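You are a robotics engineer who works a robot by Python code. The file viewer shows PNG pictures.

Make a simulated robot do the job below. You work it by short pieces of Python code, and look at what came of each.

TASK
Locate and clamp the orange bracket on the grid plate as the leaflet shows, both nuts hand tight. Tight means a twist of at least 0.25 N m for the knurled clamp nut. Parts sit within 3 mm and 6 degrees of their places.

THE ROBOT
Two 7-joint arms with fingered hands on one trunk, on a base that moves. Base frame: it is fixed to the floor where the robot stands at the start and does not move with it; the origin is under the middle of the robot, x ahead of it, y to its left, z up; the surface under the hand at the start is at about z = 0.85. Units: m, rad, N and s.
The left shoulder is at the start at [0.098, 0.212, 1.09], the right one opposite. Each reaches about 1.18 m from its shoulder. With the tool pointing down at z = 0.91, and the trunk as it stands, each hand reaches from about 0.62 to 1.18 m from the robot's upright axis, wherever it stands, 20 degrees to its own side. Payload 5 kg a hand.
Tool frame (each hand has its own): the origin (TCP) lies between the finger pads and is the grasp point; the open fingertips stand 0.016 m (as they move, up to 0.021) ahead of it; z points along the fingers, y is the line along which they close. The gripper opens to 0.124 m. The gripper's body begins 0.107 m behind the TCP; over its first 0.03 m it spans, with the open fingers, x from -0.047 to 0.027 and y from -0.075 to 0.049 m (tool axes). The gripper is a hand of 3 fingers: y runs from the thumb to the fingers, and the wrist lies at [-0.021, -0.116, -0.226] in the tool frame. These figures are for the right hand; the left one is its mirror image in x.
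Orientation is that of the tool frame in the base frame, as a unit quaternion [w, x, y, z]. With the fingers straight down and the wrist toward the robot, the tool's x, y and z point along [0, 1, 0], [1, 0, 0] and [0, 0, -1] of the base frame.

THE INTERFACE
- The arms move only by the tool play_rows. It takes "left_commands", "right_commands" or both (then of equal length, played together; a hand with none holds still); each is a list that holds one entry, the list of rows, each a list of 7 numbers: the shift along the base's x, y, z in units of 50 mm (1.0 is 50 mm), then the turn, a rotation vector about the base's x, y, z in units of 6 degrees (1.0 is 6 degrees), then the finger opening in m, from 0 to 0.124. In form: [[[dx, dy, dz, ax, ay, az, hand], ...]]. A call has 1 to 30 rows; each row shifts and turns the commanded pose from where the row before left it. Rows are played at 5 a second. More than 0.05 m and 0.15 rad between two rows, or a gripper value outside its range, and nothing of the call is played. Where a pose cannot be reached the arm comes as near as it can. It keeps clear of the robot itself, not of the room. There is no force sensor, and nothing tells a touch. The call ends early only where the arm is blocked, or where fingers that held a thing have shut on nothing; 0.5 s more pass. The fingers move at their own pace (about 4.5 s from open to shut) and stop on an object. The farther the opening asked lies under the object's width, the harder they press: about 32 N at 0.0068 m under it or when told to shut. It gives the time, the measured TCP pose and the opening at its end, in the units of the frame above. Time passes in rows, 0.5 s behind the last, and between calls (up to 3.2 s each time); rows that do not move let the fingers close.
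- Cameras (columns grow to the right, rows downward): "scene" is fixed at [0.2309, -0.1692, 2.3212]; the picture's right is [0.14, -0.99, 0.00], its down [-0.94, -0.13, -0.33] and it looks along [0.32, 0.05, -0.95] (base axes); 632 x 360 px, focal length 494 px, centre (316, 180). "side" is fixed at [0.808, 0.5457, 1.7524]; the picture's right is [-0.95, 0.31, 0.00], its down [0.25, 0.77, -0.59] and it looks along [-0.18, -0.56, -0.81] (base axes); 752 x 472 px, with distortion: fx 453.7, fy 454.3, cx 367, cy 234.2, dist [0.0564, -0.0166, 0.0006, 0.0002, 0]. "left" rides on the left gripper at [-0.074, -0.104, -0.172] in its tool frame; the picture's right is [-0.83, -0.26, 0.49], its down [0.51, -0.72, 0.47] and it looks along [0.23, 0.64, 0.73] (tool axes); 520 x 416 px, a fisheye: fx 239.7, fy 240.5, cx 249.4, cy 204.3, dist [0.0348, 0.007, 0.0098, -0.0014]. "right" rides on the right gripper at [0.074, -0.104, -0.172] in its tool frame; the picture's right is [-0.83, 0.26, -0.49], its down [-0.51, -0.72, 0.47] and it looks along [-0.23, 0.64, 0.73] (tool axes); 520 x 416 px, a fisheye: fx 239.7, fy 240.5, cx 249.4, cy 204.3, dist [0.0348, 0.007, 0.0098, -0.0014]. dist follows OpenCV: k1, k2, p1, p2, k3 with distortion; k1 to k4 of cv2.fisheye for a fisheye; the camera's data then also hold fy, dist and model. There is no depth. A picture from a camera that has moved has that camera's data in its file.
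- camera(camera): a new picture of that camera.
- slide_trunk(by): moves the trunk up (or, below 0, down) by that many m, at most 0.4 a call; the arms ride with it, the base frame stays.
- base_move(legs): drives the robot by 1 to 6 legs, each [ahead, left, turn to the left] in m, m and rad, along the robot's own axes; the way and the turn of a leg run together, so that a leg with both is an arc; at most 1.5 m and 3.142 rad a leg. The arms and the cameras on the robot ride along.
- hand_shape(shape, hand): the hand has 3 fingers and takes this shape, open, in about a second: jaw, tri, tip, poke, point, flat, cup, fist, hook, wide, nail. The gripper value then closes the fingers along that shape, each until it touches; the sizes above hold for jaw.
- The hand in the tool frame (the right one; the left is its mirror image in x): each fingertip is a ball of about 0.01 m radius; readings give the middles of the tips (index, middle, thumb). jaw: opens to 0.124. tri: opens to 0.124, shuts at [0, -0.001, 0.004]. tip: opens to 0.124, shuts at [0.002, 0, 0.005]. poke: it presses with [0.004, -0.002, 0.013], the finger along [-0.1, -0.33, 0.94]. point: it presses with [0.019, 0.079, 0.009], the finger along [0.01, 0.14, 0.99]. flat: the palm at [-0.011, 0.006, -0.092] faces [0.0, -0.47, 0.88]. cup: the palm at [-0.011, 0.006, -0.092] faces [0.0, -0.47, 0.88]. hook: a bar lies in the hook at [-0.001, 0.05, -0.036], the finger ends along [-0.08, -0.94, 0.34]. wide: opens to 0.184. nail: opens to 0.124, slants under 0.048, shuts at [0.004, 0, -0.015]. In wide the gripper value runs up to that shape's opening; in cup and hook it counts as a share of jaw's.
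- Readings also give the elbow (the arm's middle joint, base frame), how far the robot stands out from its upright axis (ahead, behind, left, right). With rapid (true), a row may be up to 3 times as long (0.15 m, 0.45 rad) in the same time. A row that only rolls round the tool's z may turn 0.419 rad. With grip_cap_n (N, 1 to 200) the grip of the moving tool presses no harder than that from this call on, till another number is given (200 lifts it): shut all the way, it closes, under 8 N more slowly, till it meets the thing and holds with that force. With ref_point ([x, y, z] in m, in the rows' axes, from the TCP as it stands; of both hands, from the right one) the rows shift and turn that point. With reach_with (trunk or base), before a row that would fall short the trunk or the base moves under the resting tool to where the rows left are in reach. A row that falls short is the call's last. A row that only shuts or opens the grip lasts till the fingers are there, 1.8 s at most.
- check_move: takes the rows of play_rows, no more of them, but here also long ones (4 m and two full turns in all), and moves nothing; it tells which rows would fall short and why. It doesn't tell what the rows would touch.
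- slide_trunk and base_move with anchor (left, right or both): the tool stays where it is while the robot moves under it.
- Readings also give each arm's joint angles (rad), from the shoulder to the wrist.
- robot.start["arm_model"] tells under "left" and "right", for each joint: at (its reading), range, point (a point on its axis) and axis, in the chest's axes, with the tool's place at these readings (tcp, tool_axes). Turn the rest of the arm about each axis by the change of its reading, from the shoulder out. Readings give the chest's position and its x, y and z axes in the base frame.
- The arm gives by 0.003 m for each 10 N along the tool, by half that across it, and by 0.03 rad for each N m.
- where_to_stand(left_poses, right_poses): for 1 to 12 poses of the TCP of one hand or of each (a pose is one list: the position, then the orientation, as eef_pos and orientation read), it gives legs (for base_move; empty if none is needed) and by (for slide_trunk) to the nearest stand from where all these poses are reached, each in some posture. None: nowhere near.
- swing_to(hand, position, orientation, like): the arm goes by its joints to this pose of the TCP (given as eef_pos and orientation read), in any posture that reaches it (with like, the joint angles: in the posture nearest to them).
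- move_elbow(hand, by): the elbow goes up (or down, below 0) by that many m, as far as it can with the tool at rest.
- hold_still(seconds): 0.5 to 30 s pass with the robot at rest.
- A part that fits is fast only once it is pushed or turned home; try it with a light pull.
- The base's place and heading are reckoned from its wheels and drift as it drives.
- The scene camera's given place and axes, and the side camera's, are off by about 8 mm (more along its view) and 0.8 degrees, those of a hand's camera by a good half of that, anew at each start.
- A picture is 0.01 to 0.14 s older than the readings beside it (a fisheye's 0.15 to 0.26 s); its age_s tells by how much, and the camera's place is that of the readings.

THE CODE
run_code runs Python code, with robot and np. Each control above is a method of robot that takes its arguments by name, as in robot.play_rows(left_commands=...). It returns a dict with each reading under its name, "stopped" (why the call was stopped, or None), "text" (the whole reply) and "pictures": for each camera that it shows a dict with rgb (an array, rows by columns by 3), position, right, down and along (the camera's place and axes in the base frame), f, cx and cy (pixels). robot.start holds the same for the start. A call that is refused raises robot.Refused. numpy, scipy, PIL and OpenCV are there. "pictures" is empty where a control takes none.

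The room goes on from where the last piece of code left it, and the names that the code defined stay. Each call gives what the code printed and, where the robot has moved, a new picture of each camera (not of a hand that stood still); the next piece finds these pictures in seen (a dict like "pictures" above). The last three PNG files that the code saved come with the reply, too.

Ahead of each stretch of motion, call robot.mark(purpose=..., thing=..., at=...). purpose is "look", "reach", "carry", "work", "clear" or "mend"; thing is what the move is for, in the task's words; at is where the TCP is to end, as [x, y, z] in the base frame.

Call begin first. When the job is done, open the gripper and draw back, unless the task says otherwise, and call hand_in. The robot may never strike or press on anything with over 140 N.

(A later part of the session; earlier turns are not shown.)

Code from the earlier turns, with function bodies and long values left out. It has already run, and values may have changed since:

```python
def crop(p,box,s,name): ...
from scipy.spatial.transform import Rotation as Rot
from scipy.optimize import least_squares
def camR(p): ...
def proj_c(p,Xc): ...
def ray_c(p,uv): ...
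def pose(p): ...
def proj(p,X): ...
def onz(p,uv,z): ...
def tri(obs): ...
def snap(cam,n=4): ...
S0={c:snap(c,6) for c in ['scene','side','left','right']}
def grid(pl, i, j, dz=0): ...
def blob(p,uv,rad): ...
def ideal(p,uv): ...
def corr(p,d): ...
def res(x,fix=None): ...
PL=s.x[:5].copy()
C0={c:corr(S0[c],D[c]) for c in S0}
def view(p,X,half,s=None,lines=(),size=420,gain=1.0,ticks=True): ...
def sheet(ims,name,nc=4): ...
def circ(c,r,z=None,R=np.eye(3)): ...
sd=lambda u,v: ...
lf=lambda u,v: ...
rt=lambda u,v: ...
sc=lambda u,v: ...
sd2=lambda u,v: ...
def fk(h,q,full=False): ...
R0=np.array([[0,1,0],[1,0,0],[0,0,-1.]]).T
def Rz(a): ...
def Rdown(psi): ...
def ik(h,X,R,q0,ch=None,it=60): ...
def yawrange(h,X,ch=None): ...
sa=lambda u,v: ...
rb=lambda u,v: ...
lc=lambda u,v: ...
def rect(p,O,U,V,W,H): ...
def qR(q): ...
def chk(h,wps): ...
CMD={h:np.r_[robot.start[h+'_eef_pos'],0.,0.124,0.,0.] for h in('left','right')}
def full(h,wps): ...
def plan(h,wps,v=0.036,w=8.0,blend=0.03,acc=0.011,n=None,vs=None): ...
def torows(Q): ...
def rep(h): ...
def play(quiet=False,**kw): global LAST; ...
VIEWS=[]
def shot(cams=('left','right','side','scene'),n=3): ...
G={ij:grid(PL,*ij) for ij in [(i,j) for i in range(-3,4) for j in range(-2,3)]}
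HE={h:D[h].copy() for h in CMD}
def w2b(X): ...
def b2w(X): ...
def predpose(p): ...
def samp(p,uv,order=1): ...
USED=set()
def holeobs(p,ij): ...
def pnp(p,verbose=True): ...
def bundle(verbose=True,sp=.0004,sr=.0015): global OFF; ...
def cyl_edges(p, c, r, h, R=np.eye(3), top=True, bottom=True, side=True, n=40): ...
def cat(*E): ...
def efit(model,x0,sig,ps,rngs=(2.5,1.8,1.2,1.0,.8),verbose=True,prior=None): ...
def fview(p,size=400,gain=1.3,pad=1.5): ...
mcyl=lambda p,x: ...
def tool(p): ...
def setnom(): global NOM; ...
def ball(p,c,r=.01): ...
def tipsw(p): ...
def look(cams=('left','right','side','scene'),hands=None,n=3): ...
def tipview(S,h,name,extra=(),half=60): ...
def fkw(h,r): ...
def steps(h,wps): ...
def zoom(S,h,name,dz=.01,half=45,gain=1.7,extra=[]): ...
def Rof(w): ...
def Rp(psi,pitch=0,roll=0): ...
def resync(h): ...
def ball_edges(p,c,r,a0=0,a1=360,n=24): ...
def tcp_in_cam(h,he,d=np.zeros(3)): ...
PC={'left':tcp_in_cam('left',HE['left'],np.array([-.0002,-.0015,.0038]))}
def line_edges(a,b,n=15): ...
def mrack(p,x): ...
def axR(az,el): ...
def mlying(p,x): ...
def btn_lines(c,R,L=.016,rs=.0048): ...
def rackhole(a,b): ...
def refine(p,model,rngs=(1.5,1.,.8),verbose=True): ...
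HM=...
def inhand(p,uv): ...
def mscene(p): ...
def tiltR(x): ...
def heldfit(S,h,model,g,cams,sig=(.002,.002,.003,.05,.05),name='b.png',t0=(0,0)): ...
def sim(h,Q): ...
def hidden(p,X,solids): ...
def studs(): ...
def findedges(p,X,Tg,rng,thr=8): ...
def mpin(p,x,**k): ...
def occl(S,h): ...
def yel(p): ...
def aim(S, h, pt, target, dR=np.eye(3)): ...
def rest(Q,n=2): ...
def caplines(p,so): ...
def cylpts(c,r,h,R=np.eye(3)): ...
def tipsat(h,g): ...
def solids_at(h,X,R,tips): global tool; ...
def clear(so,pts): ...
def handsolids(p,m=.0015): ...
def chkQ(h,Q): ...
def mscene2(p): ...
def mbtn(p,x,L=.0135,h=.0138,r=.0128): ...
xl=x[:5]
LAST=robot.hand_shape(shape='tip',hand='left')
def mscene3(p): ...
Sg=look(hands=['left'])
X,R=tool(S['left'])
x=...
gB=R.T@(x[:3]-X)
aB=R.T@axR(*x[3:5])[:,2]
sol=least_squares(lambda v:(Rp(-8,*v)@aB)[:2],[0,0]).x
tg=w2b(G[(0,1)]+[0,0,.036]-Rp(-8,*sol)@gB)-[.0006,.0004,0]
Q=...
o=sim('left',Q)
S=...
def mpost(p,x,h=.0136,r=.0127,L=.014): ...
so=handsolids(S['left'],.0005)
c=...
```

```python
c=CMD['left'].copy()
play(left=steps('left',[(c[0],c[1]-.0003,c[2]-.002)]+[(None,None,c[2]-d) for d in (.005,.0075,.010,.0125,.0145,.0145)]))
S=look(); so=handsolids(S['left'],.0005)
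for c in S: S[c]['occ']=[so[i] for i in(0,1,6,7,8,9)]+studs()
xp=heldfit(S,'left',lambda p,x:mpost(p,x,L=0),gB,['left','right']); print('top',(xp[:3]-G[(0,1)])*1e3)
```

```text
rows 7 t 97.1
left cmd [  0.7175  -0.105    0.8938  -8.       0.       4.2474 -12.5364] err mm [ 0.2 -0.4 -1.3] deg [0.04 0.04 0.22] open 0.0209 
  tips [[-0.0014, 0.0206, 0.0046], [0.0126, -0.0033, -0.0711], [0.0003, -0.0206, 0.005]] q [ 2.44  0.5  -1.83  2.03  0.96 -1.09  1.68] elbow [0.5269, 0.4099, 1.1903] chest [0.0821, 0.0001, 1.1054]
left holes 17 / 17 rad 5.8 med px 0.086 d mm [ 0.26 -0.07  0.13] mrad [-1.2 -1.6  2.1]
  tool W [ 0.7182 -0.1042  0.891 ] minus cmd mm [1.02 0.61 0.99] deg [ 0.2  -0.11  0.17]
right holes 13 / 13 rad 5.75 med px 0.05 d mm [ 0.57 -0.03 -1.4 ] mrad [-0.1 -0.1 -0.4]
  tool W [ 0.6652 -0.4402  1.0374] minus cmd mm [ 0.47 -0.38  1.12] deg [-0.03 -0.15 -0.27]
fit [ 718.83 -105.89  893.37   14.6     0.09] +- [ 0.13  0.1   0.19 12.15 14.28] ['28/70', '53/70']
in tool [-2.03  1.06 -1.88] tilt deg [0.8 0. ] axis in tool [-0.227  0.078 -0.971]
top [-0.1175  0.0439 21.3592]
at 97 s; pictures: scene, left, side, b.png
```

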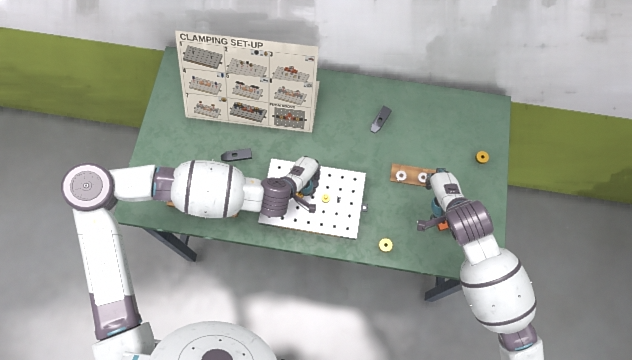

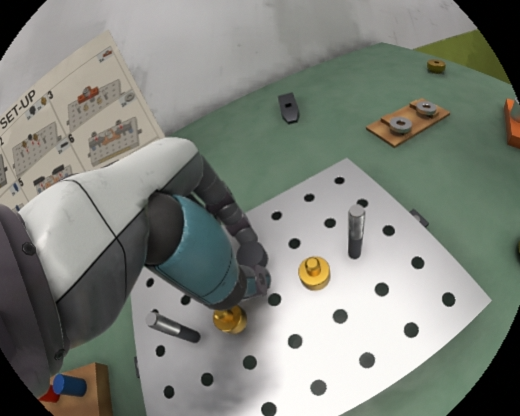

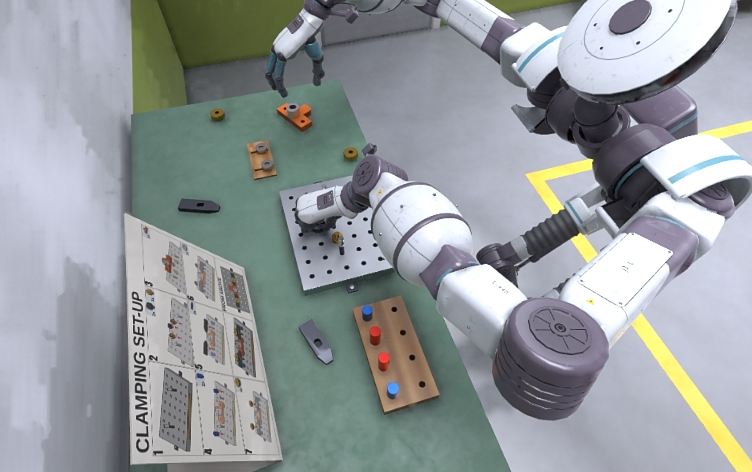

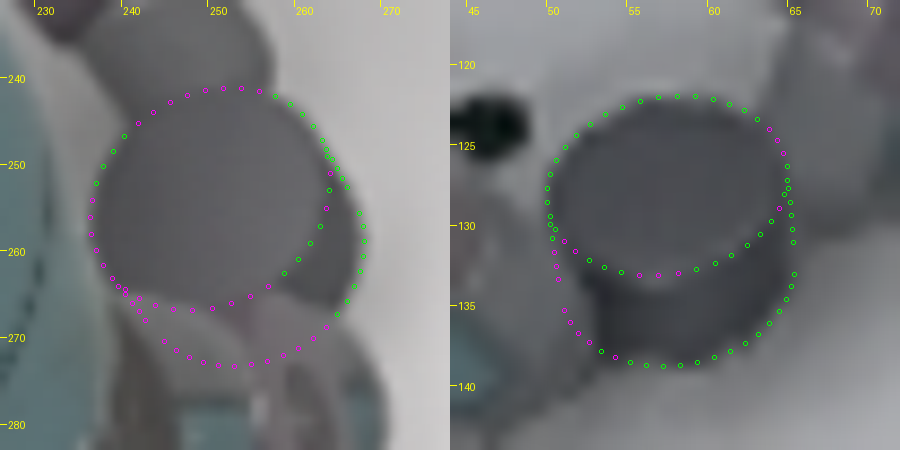

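```python
USED.add((0,1))
BR=dict(A=.061,B=.02,t=.018,rh=.006,rb=.019,hb=.026,ri=.009,tw=.015,tl=.058)
def brR(x): return tiltR(x[4:6])@Rz(np.degrees(x[3]))
def mbrk(p,x,**k):
    # x: centre of the bar's top, yaw (tab direction), tilt
    d={**BR,**k}; R=brR(x); c=np.array(x[:3]); w=lambda *v:c+R@np.array(v); A,B,t=d['A'],d['B'],d['t']; T=R.T@(pose(p)[1]-c)
    E=[cyl_edges(p,w(0,s*.04,0),d['rh'],0,R=R,bottom=False,side=False,n=20) for s in(-1,1)]
    E+=[cyl_edges(p,w(0,0,d['hb']),d['rb'],d['hb'],R=R,bottom=False),cyl_edges(p,w(0,0,d['hb']),d['ri'],0,R=R,bottom=False,side=False,n=20)]
    for a,b,n in(((-B,-A),(-B,A),18),((-B,A),(B,A),7),((B,A),(B,d['tw']),7),((B,d['tw']),(d['tl']-.012,d['tw']),5),((d['tl']-.012,-d['tw']),(B,-d['tw']),5),((B,-d['tw']),(B,-A),7),((B,-A),(-B,-A),7)):
        E.append(line_edges(w(*a,0),w(*b,0),n))
        if 'vis' not in p: p['vis']={}
        nrm=np.array([-(b[1]-a[1]),b[0]-a[0]]); key=('b',len(E),n,np.sign(a[1]),np.sign(b[0]))
        if p['vis'].setdefault(key,nrm@(T[:2]-a)/np.linalg.norm(nrm)/np.linalg.norm(T)>.2): E.append(line_edges(w(*a,-t),w(*b,-t),n))
    p['self']=[('cyl',w(0,0,.0005),w(0,0,d['hb']-.0003),d['rb']-.0003)]
    return cat(*E)
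Vb=[V for V in VIEWS if 'right' in V and abs(V['left']['cmd'][1]+.149)<.002][0]
ps=[Vb['left'],Vb['side'],S0['right'],C0['scene']]; C0['scene']['mask']=[[(430,190),(452,215),(459,228),(461,250),(430,250)]]
x=efit(lambda p,x:mbrk(p,[*x[:4],0,0],**dict(zip(['A','B','t','rh','rb','hb','ri','tw'],x[4:]))),[.6805,-.5465,.865,np.radians(206.3),.061,.02,.018,.006,.019,.026,.009,.015],[.002]*3+[.05]+[.002]*8,ps,rngs=(2,1.5,1.2,1,.8))
XB=x[:4]; BR.update(zip(['A','B','t','rh','rb','hb','ri','tw'],x[4:])); print(np.degrees(XB[3])); sheet([fview(p,500,1.3,1.2) for p in ps],'a.png',2)
```

```text
Traceback (most recent call last):
  File "code58", line 19, in <module>
    x=efit(lambda p,x:mbrk(p,[*x[:4],0,0],**dict(zip(['A','B','t','rh','rb','hb','ri','tw'],x[4:]))),[.6805,-.5465,.865,np.radians(206.3),.061,.02,.018,.006,.019,.026,.009,.015],[.002]*3+[.05]+[.002]*8,ps,rngs=(2,1.5,1.2,1,.8))
  File "code10", line 29, in efit
    s=least_squares(f,x,loss='cauchy',x_scale=np.minimum(sig,np.maximum(sig*.1,1e-4))); x=s.x
  File "code10", line 28, in f
    def f(y): return np.concatenate([(((proj(p,model(p,y)[0])-e)*nr).sum(1)[ok])/(.25 if p['cam'] in CMD else .35) for p,(e,nr,ok) in zip(ps,ob)]+[np.repeat((y-xp)/sig/5,25)])
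                                        ~~~~~~~~~~~~~~~~~~~~~^~
ValueError: operands could not be broadcast together with shapes (185,2) (196,2)
at 97 s; pictures: none, as the robot has not moved
```

```python
def prism_edges(p,name,c,R,segs,t):
    T=R.T@(pose(p)[1]-c); E=[]; vis=p.setdefault('vis',{})
    for k,(a,b,n) in enumerate(segs):
        E.append(line_edges(c+R@[*a,0],c+R@[*b,0],n)); nrm=np.array([-(b[1]-a[1]),b[0]-a[0]])
        if vis.setdefault((name,k),nrm@(T[:2]-a)/np.linalg.norm(nrm)/np.linalg.norm(T)>.2): E.append(line_edges(c+R@[*a,-t],c+R@[*b,-t],n))
    return cat(*E)
def mbrk(p,x,**k):
    d={**BR,**k}; R=brR(x); c=np.array(x[:3]); w=lambda *v:c+R@np.array(v); A,B,t=d['A'],d['B'],d['t']
    E=[cyl_edges(p,w(0,s*.04,0),d['rh'],0,R=R,bottom=False,side=False,n=20) for s in(-1,1)]
    E+=[cyl_edges(p,w(0,0,d['hb']),d['rb'],d['hb'],R=R,bottom=False),cyl_edges(p,w(0,0,d['hb']),d['ri'],0,R=R,bottom=False,side=False,n=20)]
    E.append(prism_edges(p,'b',c,R,(((-B,-A),(-B,A),18),((-B,A),(B,A),7),((B,A),(B,d['tw']),7),((B,d['tw']),(d['tl']-.012,d['tw']),5),((d['tl']-.012,-d['tw']),(B,-d['tw']),5),((B,-d['tw']),(B,-A),7),((B,-A),(-B,-A),7)),t))
    p['self']=[('cyl',w(0,0,.0005),w(0,0,d['hb']-.0003),d['rb']-.0003)]
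    return cat(*E)
x=efit(lambda p,x:mbrk(p,[*x[:4],0,0],**dict(zip(['A','B','t','rh','rb','hb','ri','tw'],x[4:]))),[.6805,-.5465,.865,np.radians(206.3),.061,.02,.018,.006,.019,.026,.009,.015],[.002]*3+[.05]+[.002]*8,ps,rngs=(2,1.5,1.2,1,.8))
XB=x[:4]; BR.update(zip(['A','B','t','rh','rb','hb','ri','tw'],x[4:])); print(np.degrees(XB[3])); sheet([fview(p,500,1.3,1.2) for p in ps],'a.png',2)
# right hand's fingertip against its own camera and the side camera
for V in (VIEWS[2],VIEWS[9],Vb):
    X,R=tool(V['right']); t=V['right']['tips']; q={**V['right'],'self':[],'occ':[]}; q2={**V['side'],'self':[],'occ':[]}
    xi=efit(lambda p,x:ball_edges(p,x[:3],.009,*{'right':(40,205),'side':(-50,50)}[p['cam']]),X+R@t[0],[.0015]*3,[q,q2],verbose=False); print('index',R.T@(xi-X),t[0]); ims=[fview(q,300,2,2),fview(q2,300,2,2)]
    xi=efit(lambda p,x:ball_edges(p,x[:3],.0099,*{'right':(150,235),'side':(90,200)}[p['cam']]),X+R@t[2],[.0015]*3,[q,q2],verbose=False); print('thumb',R.T@(xi-X),t[2]); ims+=[fview(q,300,2,2),fview(q2,300,2,2)]
sheet(ims,'b.png')
```

```text
fit [ 680.48 -546.99  863.96 3604.61   58.49   19.97   17.2     5.58   18.82   27.65    9.16   17.39] +- [0.08 0.17 0.18 2.22 0.17 0.09 0.21 0.12 0.1  0.15 0.15 0.22] ['103/178', '178/196', '143/178', '105/178']
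206.52911352549157
index [0.0092 0.0457 0.0044] [0.008  0.0441 0.0046]
thumb [ 0.001  -0.0446  0.0038] [-0.0004 -0.046   0.0037]
index [0.0092 0.0458 0.0046] [0.008  0.0441 0.0046]
thumb [ 0.0008 -0.0444  0.0044] [-0.0004 -0.046   0.0037]
index [0.0091 0.0462 0.0051] [0.008  0.0441 0.0046]
thumb [ 0.0006 -0.0444  0.0051] [-0.0004 -0.046   0.0037]
at 97 s; pictures: a.png, b.png
```

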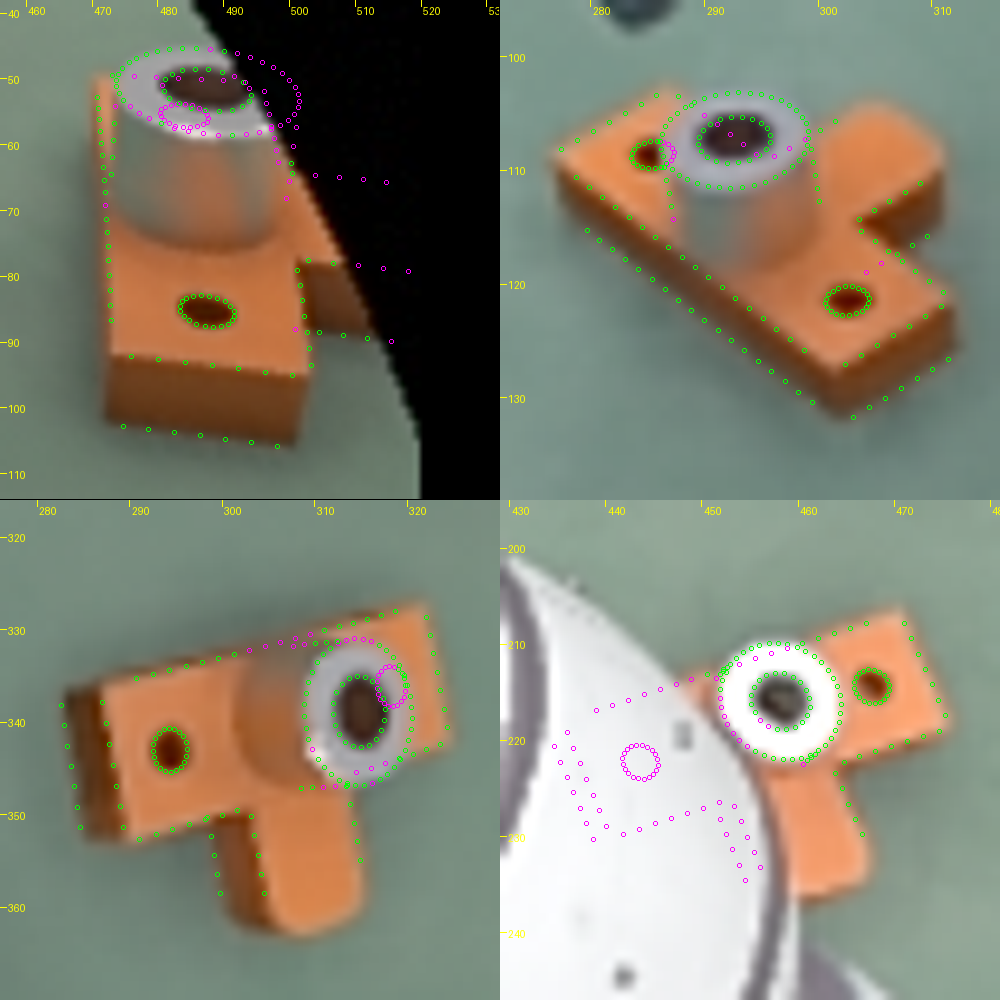

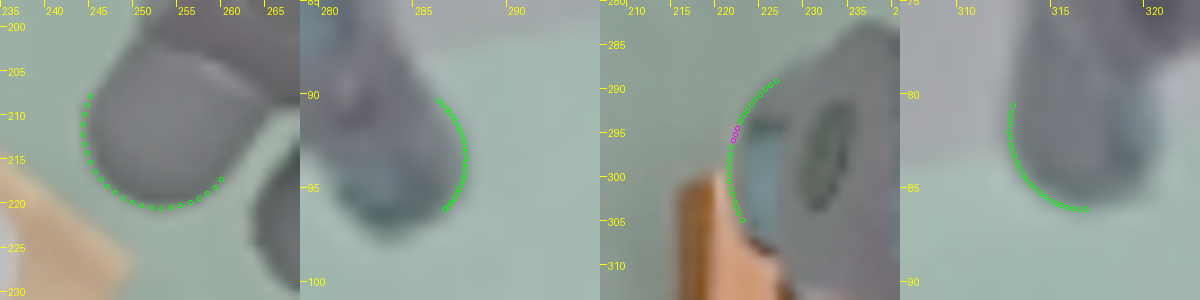

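```python
PC['right']=tcp_in_cam('right',HE['right'],np.array([.0011,.0015,.0002]))
Rn,Tn=NOM['right']; HE['right'][:3]=Rn.T@(-Rn@Rot.from_rotvec(HE['right'][3:]).as_matrix()@PC['right']-Tn); print(HE['right'])
c=CMD['left'].copy()
robot.mark(purpose='clear',thing='black rest button',at=[.669,.141,.975])
play(left=steps('left',[(None,None,None,None,.033)]),quiet=True)
tg=w2b(np.r_[XB[:2],.8805]-Rp(-130,1)@[-.0037,.0016,.004]); print(tg)
QR=rest(plan('right',[(tg[0],tg[1],.945,-130,.06,1),(*tg,)],vs=[.036,.016],blend=[(.08,.025)],acc=.01))
QL=plan('left',[(None,None,.99,-8,None,3,-8),(.669,.141,.975,-48,.06,0,0)],vs=[.02,.034],blend=[(.035,.06)],acc=.008)
sim('right',QR)
robot.mark(purpose='reach',thing='orange bracket',at=list(map(float,tg)))
play(left=QL,right=QR)
S=look(); zoom(S,'right','a.png',half=60)
x=efit(lambda p,x:mpost(p,x,L=0),[*(G[(0,1)]+[0,0,.0145]),0,0],[.002]*3+[.03]*2,[S['left'],S['side'],S['scene']]); print('rest',(x[:3]-G[(0,1)])*1e3)
```

```text
[ 0.0044 -0.0001 -0.0045 -0.0064 -0.0015  0.0004]
[ 0.6847 -0.5483  0.8882]
elbow/wrist/err [[0.202, -0.68, 1.088, 0.553, -0.477, 1.266, 0.0], [0.279, -0.654, 1.134, 0.633, -0.396, 1.205, 0.0], [0.345, -0.606, 1.21, 0.745, -0.443, 1.112, 0.0]] min elbow z 1.069 q [ 2.72  1.02 -2.27  1.62 -1.57  1.94 -0.42]
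rows 26 t 104.1
left cmd [  0.669   0.141   0.975 -48.      0.06    0.      0.   ] err mm [-0.3  0.8  1.3] deg [-0.02 -0.26  0.45] open 0.0589 
  tips [[0.0, 0.0389, 0.0053], [0.0123, -0.0042, -0.0575], [0.0004, -0.0407, 0.0037]] q [ 2.57  1.04 -1.77  2.1   1.64 -0.96  0.26] elbow [0.3543, 0.6065, 1.1863] chest [0.0819, -0.0005, 1.1026]
right cmd [   0.6847   -0.5483    0.8882 -130.        0.06      1.        0.    ] err mm [-0.7 -0.6  0.1] deg [ 0.1   0.21 -0.24] open 0.061 
  tips [[0.009, 0.0398, 0.0054], [-0.0147, 0.04, 0.0054], [0.0011, -0.0407, 0.0042]] q [ 2.71  1.03 -2.24  1.61 -1.58  1.96 -0.42] elbow [0.3435, -0.6076, 1.2035] chest [0.0819, -0.0005, 1.1026]
left holes 28 / 28 rad 5.21 med px 0.051 d mm [-0.12 -0.66 -0.93] mrad [ 0.9  0.7 -0.1]
  tool W [0.6694 0.142  0.9715] minus cmd mm [0.8  0.79 0.28] deg [-0.01 -0.22  0.43]
right no plate
  tool W [ 0.6851 -0.5474  0.8873] minus cmd mm [0.7  0.7  2.84] deg [-0.14  0.2  -0.28]
fit [ 719.24 -106.16  885.38   -3.85   -7.08] +- [ 0.14  0.2   0.24 14.65 14.25] ['64/70', '67/70', '55/70']
rest [ 0.2969 -0.2203 13.3686]
at 104 s; pictures: scene, right, left, side, a.png
```

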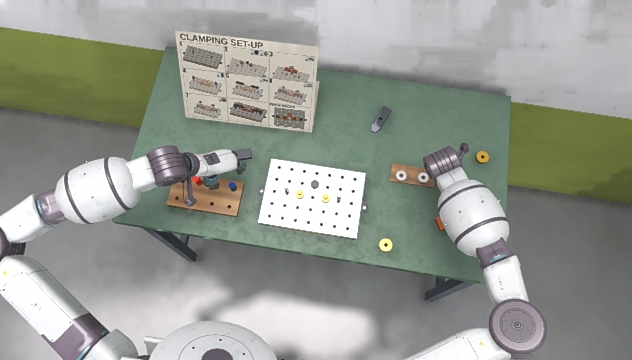

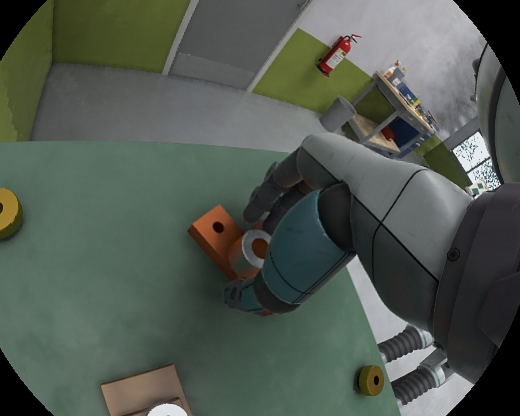

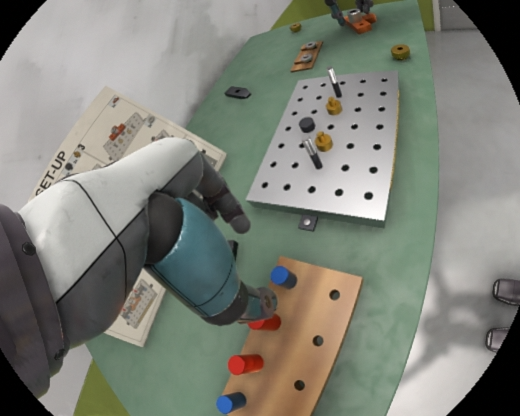

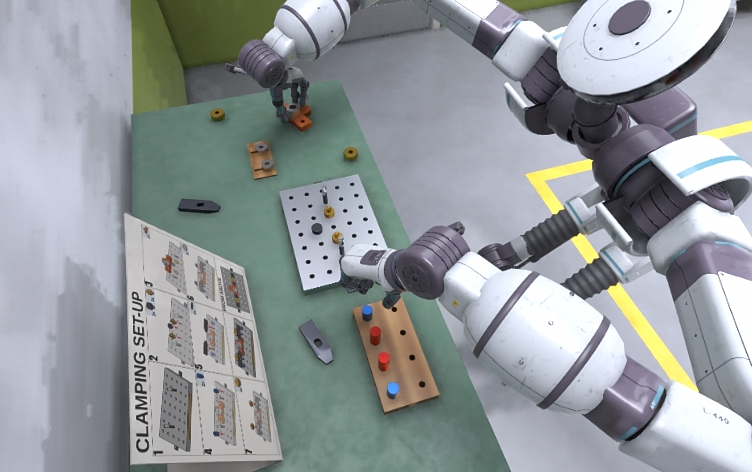

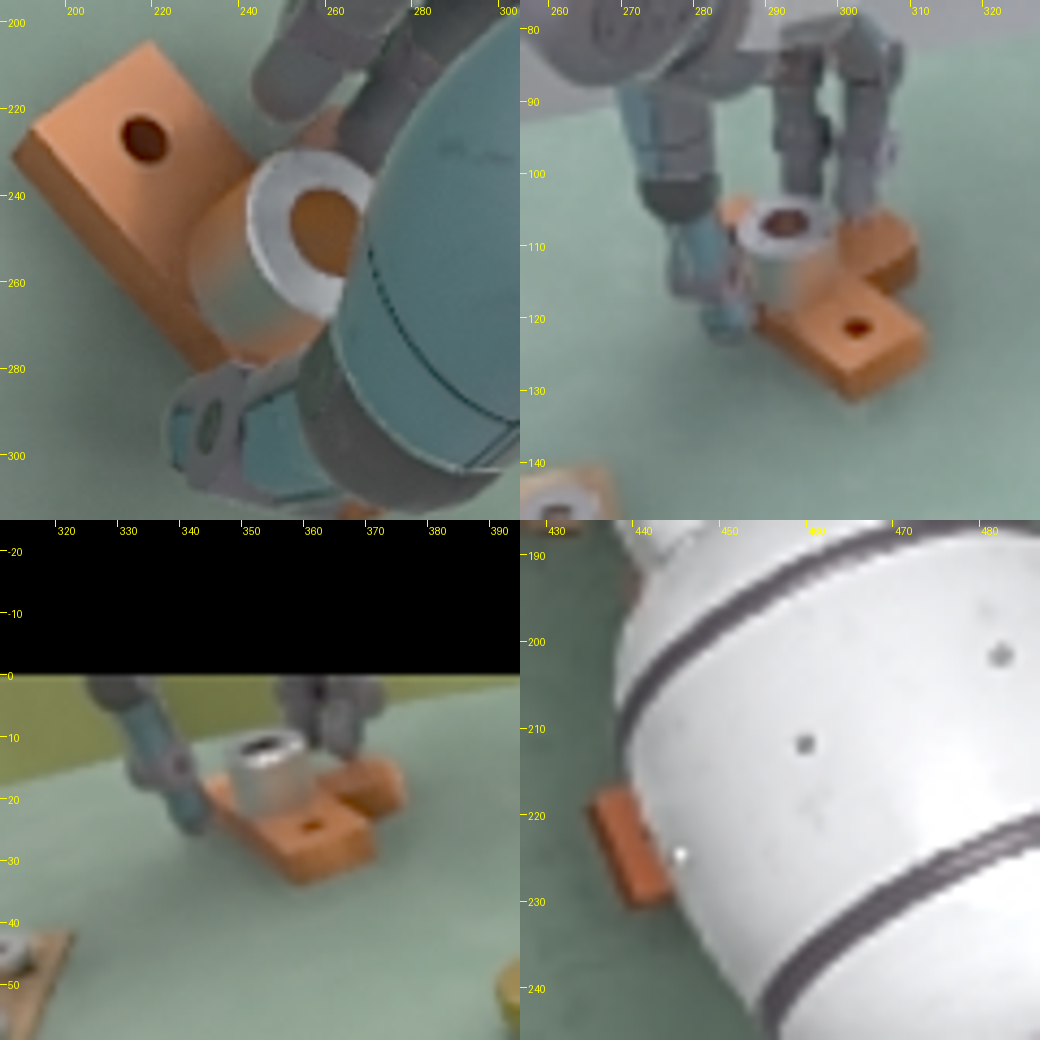

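```python
p=S['right']; p['occ']=handsolids(p); HM0=HM.copy()
HM={h:np.array([(0,0),(1,0),(0,1)],np.float32) for h in HM}
refine(p,lambda p:mbrk(p,[*XB,0,0]),rngs=(3,2,1.5,1,.8)); fview(p,600,1.3,1.1).save('a.png')
X,R=tool(p); d=R.T@(np.r_[XB[:2],.8805]-X); print('boss in tool',d)
dv=R@(d-[-.0037,.0016,.004]); assert np.linalg.norm(dv)<.004
c=CMD['right'][:3]+dv
play(right=steps('right',[(*c,None,.05),(None,None,None,None,0.)]+[(None,)*5]*3),grip_cap_n=30)
Sg=look(cams=['right','side'])
if .028<LAST['right_opening']<.04:
    robot.mark(purpose='carry',thing='orange bracket',at=[.677,-.103,.928])
    play(right=rest(plan('right',[(None,None,c[2]+.016)],v=.007,acc=.004),1))
    S=look(cams=['right','side'])
sheet([view(V['right'],(235,250),55,size=500,gain=1.5) for V in (Sg,S)]+[view(V['side'],(295,112),25,size=500,gain=1.5) for V in (Sg,S)],'b.png',2)
```

```text
refine [ 1.14  0.02 -0.77  1.37 -6.11  0.66] 80 / 93 tool [ 0.6872 -0.5481  0.886 ] minus cmd [ 2.83 -0.01  1.5 ]
boss in tool [-0.0059  0.0034  0.0055]
rows 5 t 106.4
right cmd [   0.6818   -0.5482    0.8867 -130.        0.        1.        0.    ] err mm [ 0.5 -0.7  0.2] deg [-0.01  0.25 -0.24] open 0.0263 
  tips [[0.0087, 0.0204, 0.0037], [-0.0163, 0.0241, 0.0049], [0.0004, -0.026, 0.0032]] q [ 2.71  1.03 -2.24  1.62 -1.58  1.96 -0.42] elbow [0.3452, -0.6091, 1.2035] chest [0.0821, -0.0007, 1.1026]
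right no plate
  tool W [ 0.6814 -0.5483  0.8853] minus cmd mm [-0.13 -0.2   2.36] deg [ 0.03  0.26 -0.29]
at 106 s; pictures: scene, right, side, a.png, b.png
```

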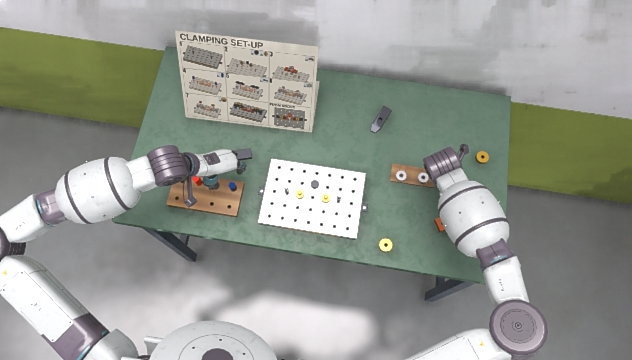

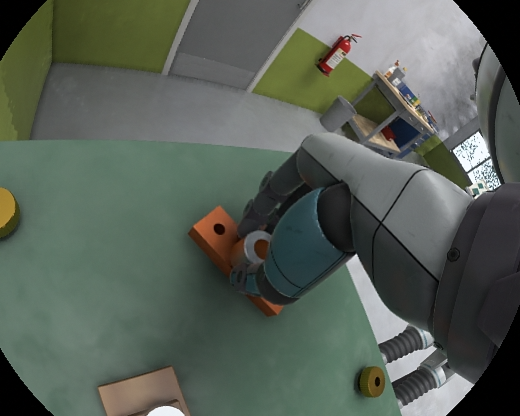

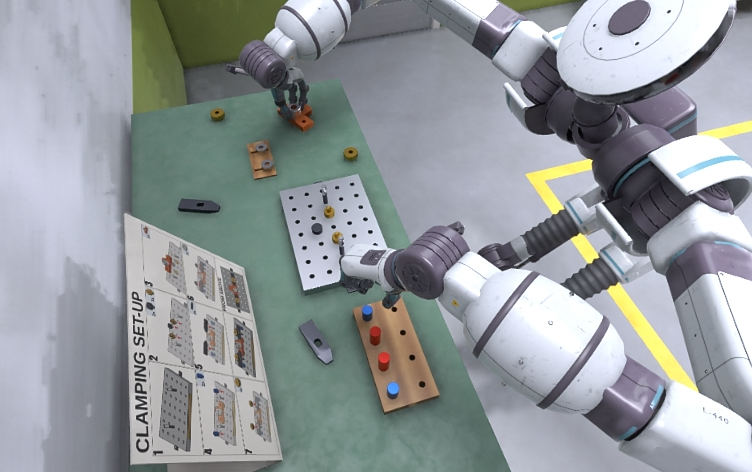

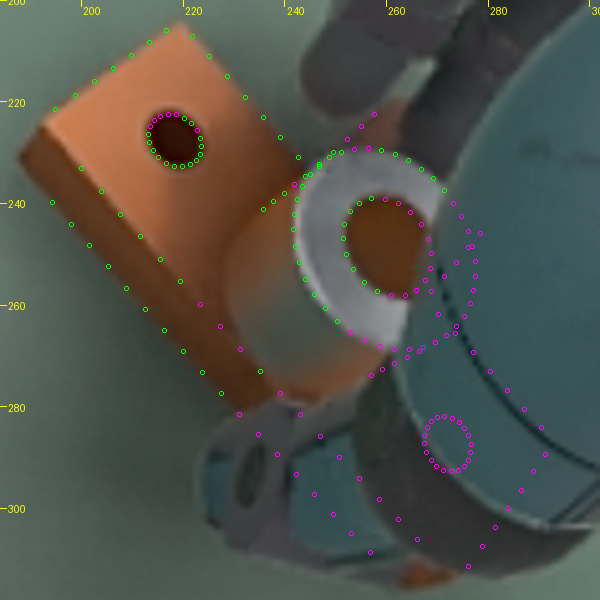

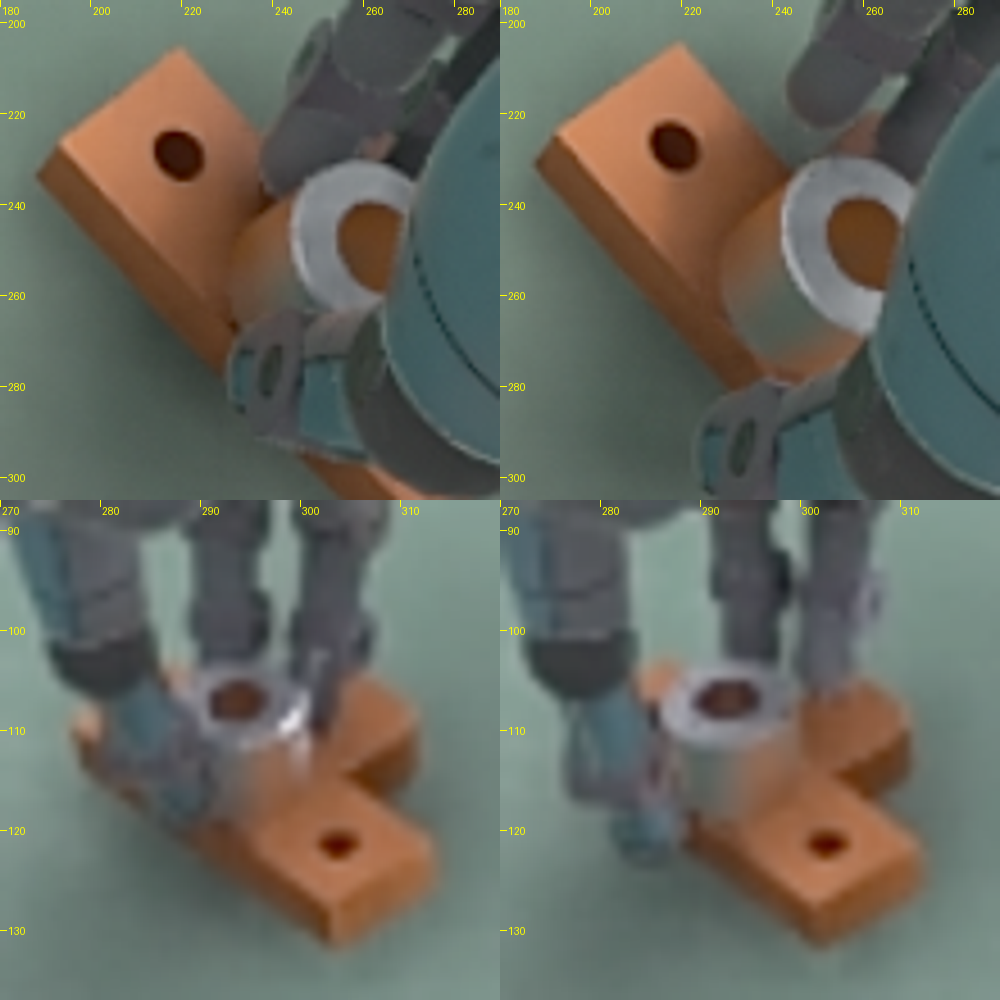

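```python
robot.mark(purpose='carry',thing='orange bracket',at=[.677,-.103,.928])
play(right=rest(plan('right',[(None,None,CMD['right'][2]+.018)],v=.008,acc=.004),1))
S=look(hands=['right'])
sheet([view(V['right'],(235,250),55,size=500,gain=1.5) for V in (Sg,S)],'a.png',2)
occl(S,'right'); X,R=tool(S['right'])
ps=[S['right'],S['side'],S['left']]
x=efit(mbrk,[*(X+R@[-.006,0,.02]),XB[3],0,0],[.003]*3+[.05]*3,ps[:1],rngs=(3,2,1.5,1,.8)); gK=R.T@(x[:3]-X); RK=R.T@brR(x); print(gK,np.degrees(x[3:])); sheet([fview(p,500,1.3,1.2) for p in ps[:1]],'b.png',2)
```

```text
rows 6 t 107.8
right cmd [   0.6818   -0.5482    0.9047 -130.        0.        1.        0.    ] err mm [ 0.8 -0.9 -1.2] deg [-0.05  0.14 -0.24] open 0.0247 
  tips [[0.0093, 0.0193, 0.0048], [-0.017, 0.0237, 0.0047], [-0.0001, -0.024, 0.0031]] q [ 2.73  1.04 -2.23  1.62 -1.58  1.98 -0.43] elbow [0.3428, -0.6092, 1.2075] chest [0.0823, -0.0008, 1.1026]
right no plate
  tool W [ 0.683  -0.5471  0.9028] minus cmd mm [1.42 0.98 1.82] deg [-0.02  0.09 -0.35]
fit [ 676.4  -543.31  883.64 3623.36   11.41  -25.36] +- [0.33 0.23 0.59 4.34 6.11 5.49] ['61/184']
[-0.0074  0.001   0.0192] [207.6035   0.6535  -1.453 ]
at 108 s; pictures: scene, right, side, a.png, b.png
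```

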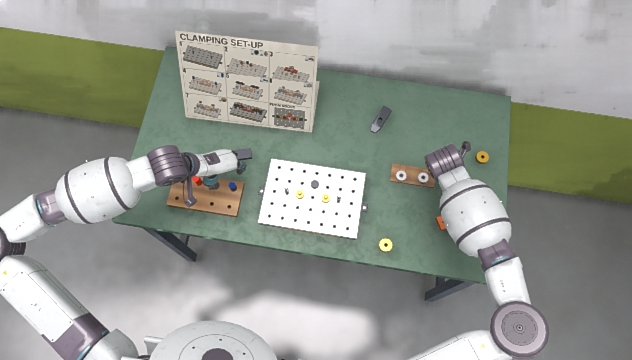

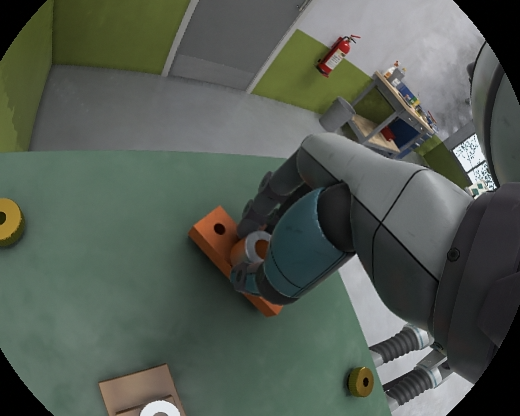

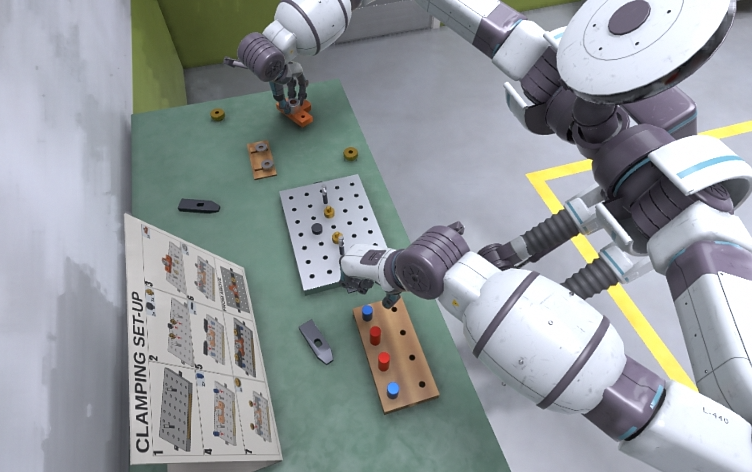

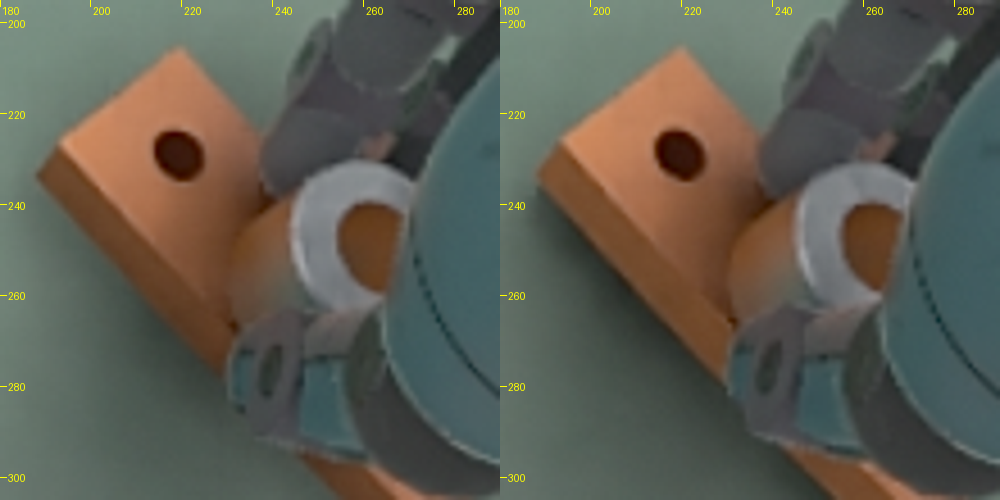

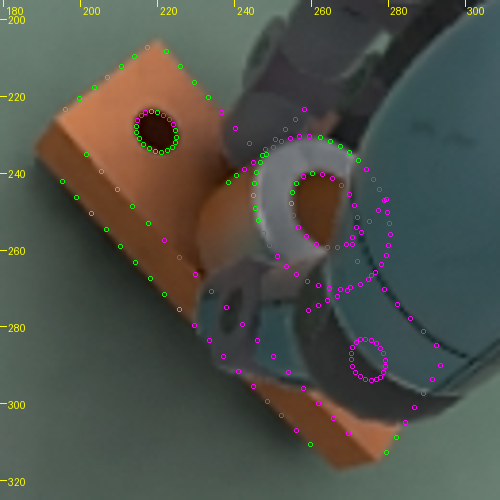

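```python
def pose_for(Rt,g,target,psi0):
    e=Rot.from_matrix(R0.T@Rt).as_euler('ZXY',degrees=True); psi=-e[0]; psi+=360*np.round((psi0-psi)/360)
    return [*w2b(np.array(target)-Rt@g),psi,None,-e[1],e[2]]
YP=np.degrees(PL[3])
w=pose_for(Rz(YP)@RK.T,gK,G[(0,0)]+[0,0,.052],20); w[2]-=.0008; print(w); c=CMD['right']
Q=rest(plan('right',[(c[0],c[1]+.03,1.0,-105),(w[0],w[1],1.0,*w[3:]),w],vs=[.03,.036,.015],blend=[(.05,.08),(.025,.02)],acc=.009))
sim('right',Q)
if chkQ('right',Q):
    play(right=Q); S=look(); occl(S,'right'); X,R=tool(S['right'])
    S['left']['occ']+=handsolids(S['left'])
    ps=[S['right'],S['side'],S['left'],S['scene']]
    x=efit(mbrk,[*(X+R@gK),PL[3],0,0],[.003]*3+[.05]*3,ps,rngs=(3,2,1.5,1,.8)); print(R.T@(x[:3]-X),np.degrees(x[3:]),[(x[:3]+brR(x)@[0,.04*s,-.0175]-G[(s,0)])*1e3 for s in(1,-1)]); sheet([fview(p,520,1.3,1.3) for p in ps],'b.png',2)
```

```text
[np.float64(0.6748209734895279), np.float64(-0.09902041249362221), np.float64(0.9459816790333853), np.float64(21.225362892632738), None, np.float64(2.51338363852288), np.float64(-0.7409356185276068)]
elbow/wrist/err [[0.34, -0.61, 1.207, 0.743, -0.443, 1.128, 0.0], [0.32, -0.601, 1.263, 0.572, -0.239, 1.222, 0.0], [0.389, -0.56, 1.25, 0.564, -0.162, 1.167, 0.0]] min elbow z 1.207 q [ 2.75  0.88 -2.02  2.22 -1.94  0.98 -2.02]
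every row is in reach
right fingertips at the last pose, as now bent (base frame): [[0.69, -0.084, 0.943], [0.704, -0.107, 0.943], [0.653, -0.108, 0.942]]
rows 29 t 113.8
right cmd [ 0.6748 -0.099   0.946  21.2254  0.      2.5134 -0.7409] err mm [ 0.4 -0.9 -0.4] deg [-0.05  0.   -0.43] open 0.0246 
  tips [[0.0093, 0.0193, 0.0048], [-0.0148, 0.0243, 0.005], [-0.0001, -0.024, 0.0031]] q [ 2.47  0.93 -1.7   2.22 -1.98  1.16 -2.1 ] elbow [0.4012, -0.5731, 1.1717] chest [0.0822, -0.0006, 1.1022]
left holes 21 / 21 rad 5.3 med px 0.054 d mm [-0.26 -0.54 -0.96] mrad [ 1.5  0.2 -0.2]
  tool W [0.6695 0.1419 0.9714] minus cmd mm [0.91 0.74 0.11] deg [-0.04 -0.24  0.44]
right holes 17 / 17 rad 5.8 med px 0.091 d mm [-0.85  1.06 -1.15] mrad [5.1 1.4 1.5]
  tool W [ 0.6752 -0.0989  0.9437] minus cmd mm [ 0.72 -0.01  1.47] deg [ 0.18 -0.36 -0.44]
fit [ 679.04 -105.18  925.78   -0.51   21.36   -1.08] +- [0.1  0.1  0.14 2.82 3.65 3.56] ['51/184', '96/178', '100/196', '36/184']
[-0.0071  0.0005  0.0181] [-0.0292  1.2241 -0.0617] [array([-0.4686,  0.5251, 37.134 ]), array([ 0.6893,  0.5344, 35.425 ])]
at 114 s; pictures: scene, right, side, b.png
```

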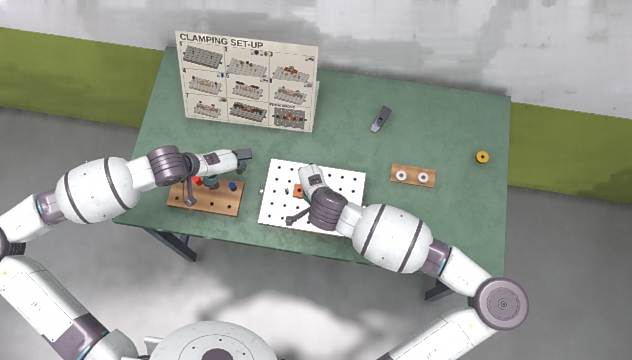

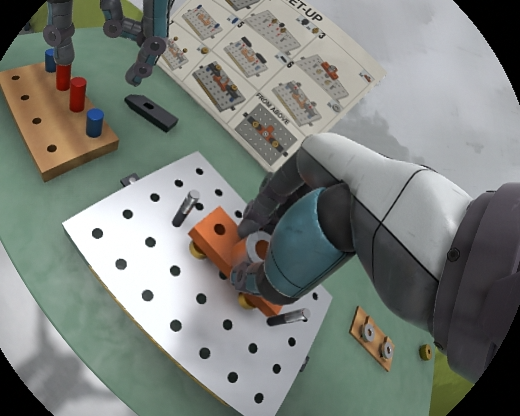

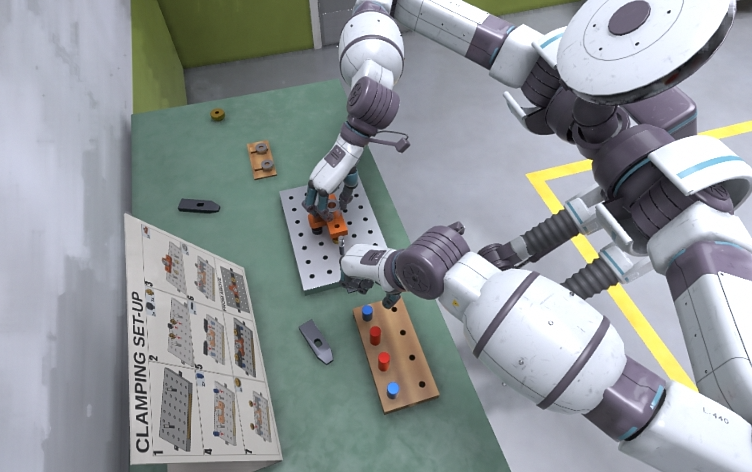

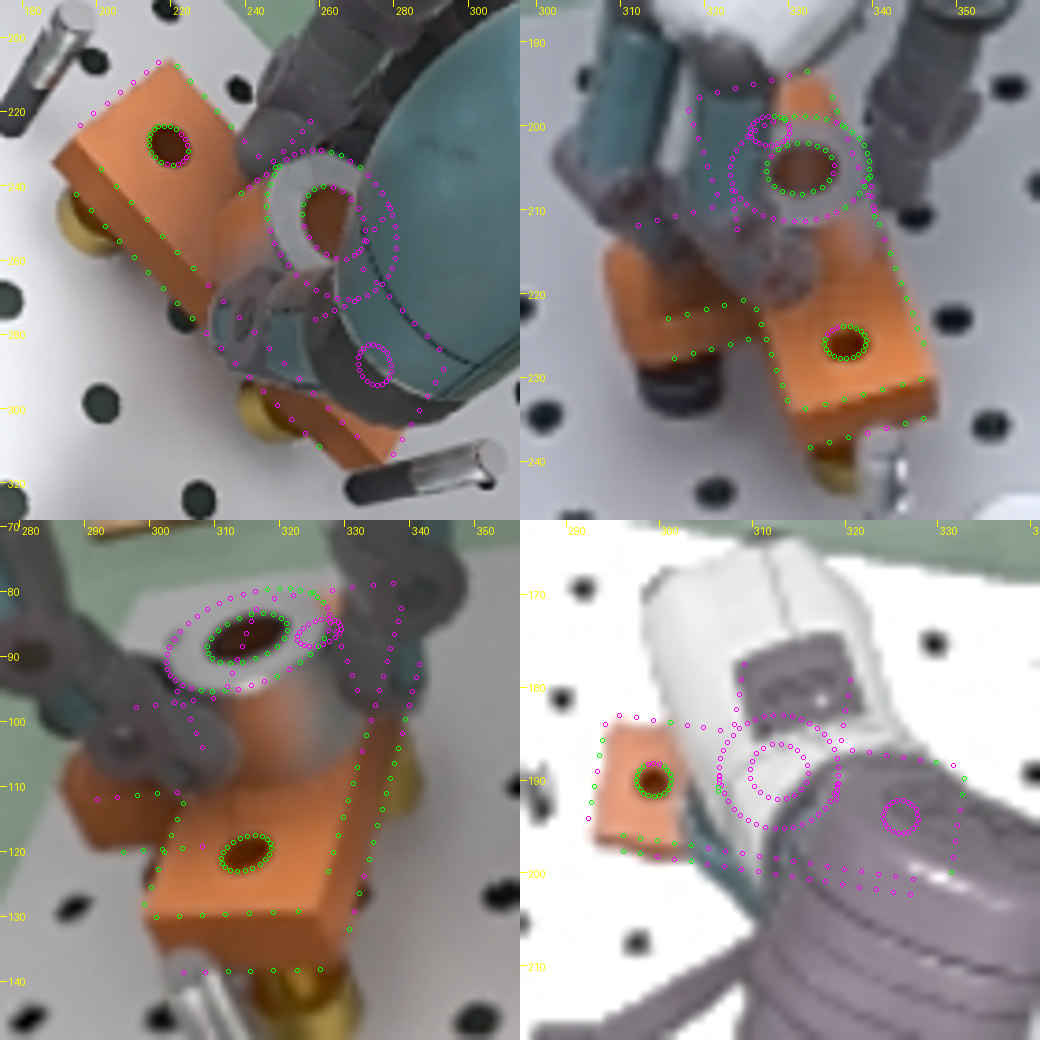

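```python
keys=['A','B','t','rh','rb','hb','ri','tw']
x=efit(lambda p,x:mbrk(p,x[:6],**dict(zip(keys,x[6:]))),[*x,*[BR[k] for k in keys]],[.002]*3+[.03]*3+[.001]*8,ps[:3],rngs=(1.5,1.2,1,.8)); BR.update(zip(keys,x[6:])); x=x[:6]
print(np.degrees(x[3:]),[(x[:3]+brR(x)@[0,.04*s,-.0175]-G[(s,0)])*1e3 for s in(1,-1)])
w=aim(S,'right',x[:3]+brR(x)@[0,0,-.018],G[(0,0)]+[.0002,0,.029],Rz(YP)@brR(x).T); print(w)
assert np.linalg.norm(np.array(w[:2])-CMD['right'][:2])<.002
Q=plan('right',[w],v=.005,acc=.004)
Q=np.vstack([Q]+[Q[-1]-[0,0,d,0,0,0,0] for d in (.002,.004,.0065,.009,.012,.0145,.0155,.0155,.0155)])
play(right=Q); S=look(); occl(S,'right'); X,R=tool(S['right'])
ps=[S['right'],S['side'],S['left']]
x=efit(mbrk,[*(X+R@[-.007,.0005,.0185]),PL[3],0,0],[.003]*3+[.05]*3,ps,rngs=(3,2,1.5,1,.8)); print(R.T@(x[:3]-X),np.degrees(x[3:]),[(x[:3]+brR(x)@[0,.04*s,0]-G[(s,0)])*1e3 for s in(1,-1)]); sheet([fview(p,520,1.3,1.3) for p in ps],'b.png',3)
```

```text
fit [ 679.15 -105.24  925.71   -3.52   15.16   -8.26   57.63   19.93   17.44    5.79   18.17   27.87    9.31   17.73] +- [0.11 0.1  0.18 2.82 3.32 4.11 0.13 0.08 0.23 0.09 0.13 0.15 0.11 0.4 ] ['68/184', '94/178', '100/196']
[-0.2017  0.8688 -0.4734] [array([-0.1143,  0.3675, 36.8085]), array([ 0.807 ,  0.3683, 35.5931])]
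[np.float64(0.6750440669270006), np.float64(-0.09880711844375044), np.float64(0.9392169458896009), np.float64(20.59294967311987), None, np.float64(1.7574009464703313), np.float64(-1.379714297800325)]
rows 12 t 116.2
right cmd [ 0.675  -0.0988  0.9237 20.5929  0.      1.7574 -1.3797] err mm [ 0.5 -0.8  1.8] deg [ 0.01 -0.05 -0.37] open 0.0246 
  tips [[0.0091, 0.0199, 0.0043], [-0.0148, 0.0243, 0.005], [-0.0001, -0.024, 0.0031]] q [ 2.44  0.92 -1.72  2.22 -2.02  1.16 -2.08] elbow [0.4071, -0.5688, 1.1624] chest [0.082, -0.0006, 1.1023]
left holes 22 / 22 rad 5.2 med px 0.045 d mm [-0.6  -0.5  -0.82] mrad [ 1.3 -0.1  0. ]
  tool W [0.6691 0.142  0.9717] minus cmd mm [0.48 0.84 0.41] deg [-0.01 -0.27  0.43]
right holes 17 / 17 rad 5.8 med px 0.091 d mm [-0.58  2.11 -3.46] mrad [4.6 4.3 0.2]
  tool W [ 0.6751 -0.0977  0.922 ] minus cmd mm [0.42 0.98 2.03] deg [ 0.13 -0.35 -0.36]
fit [ 678.82 -104.49  904.42   -8.92  -11.36    1.42] +- [0.09 0.07 0.1  2.54 2.45 3.34] ['66/184', '91/178', '100/196']
[-0.0073  0.0005  0.0178] [-0.5109 -0.6506  0.0815] [array([-0.371 ,  0.8463, 31.9565]), array([ 0.1141,  0.8457, 32.8659])]
at 116 s; pictures: scene, right, side, b.png
```

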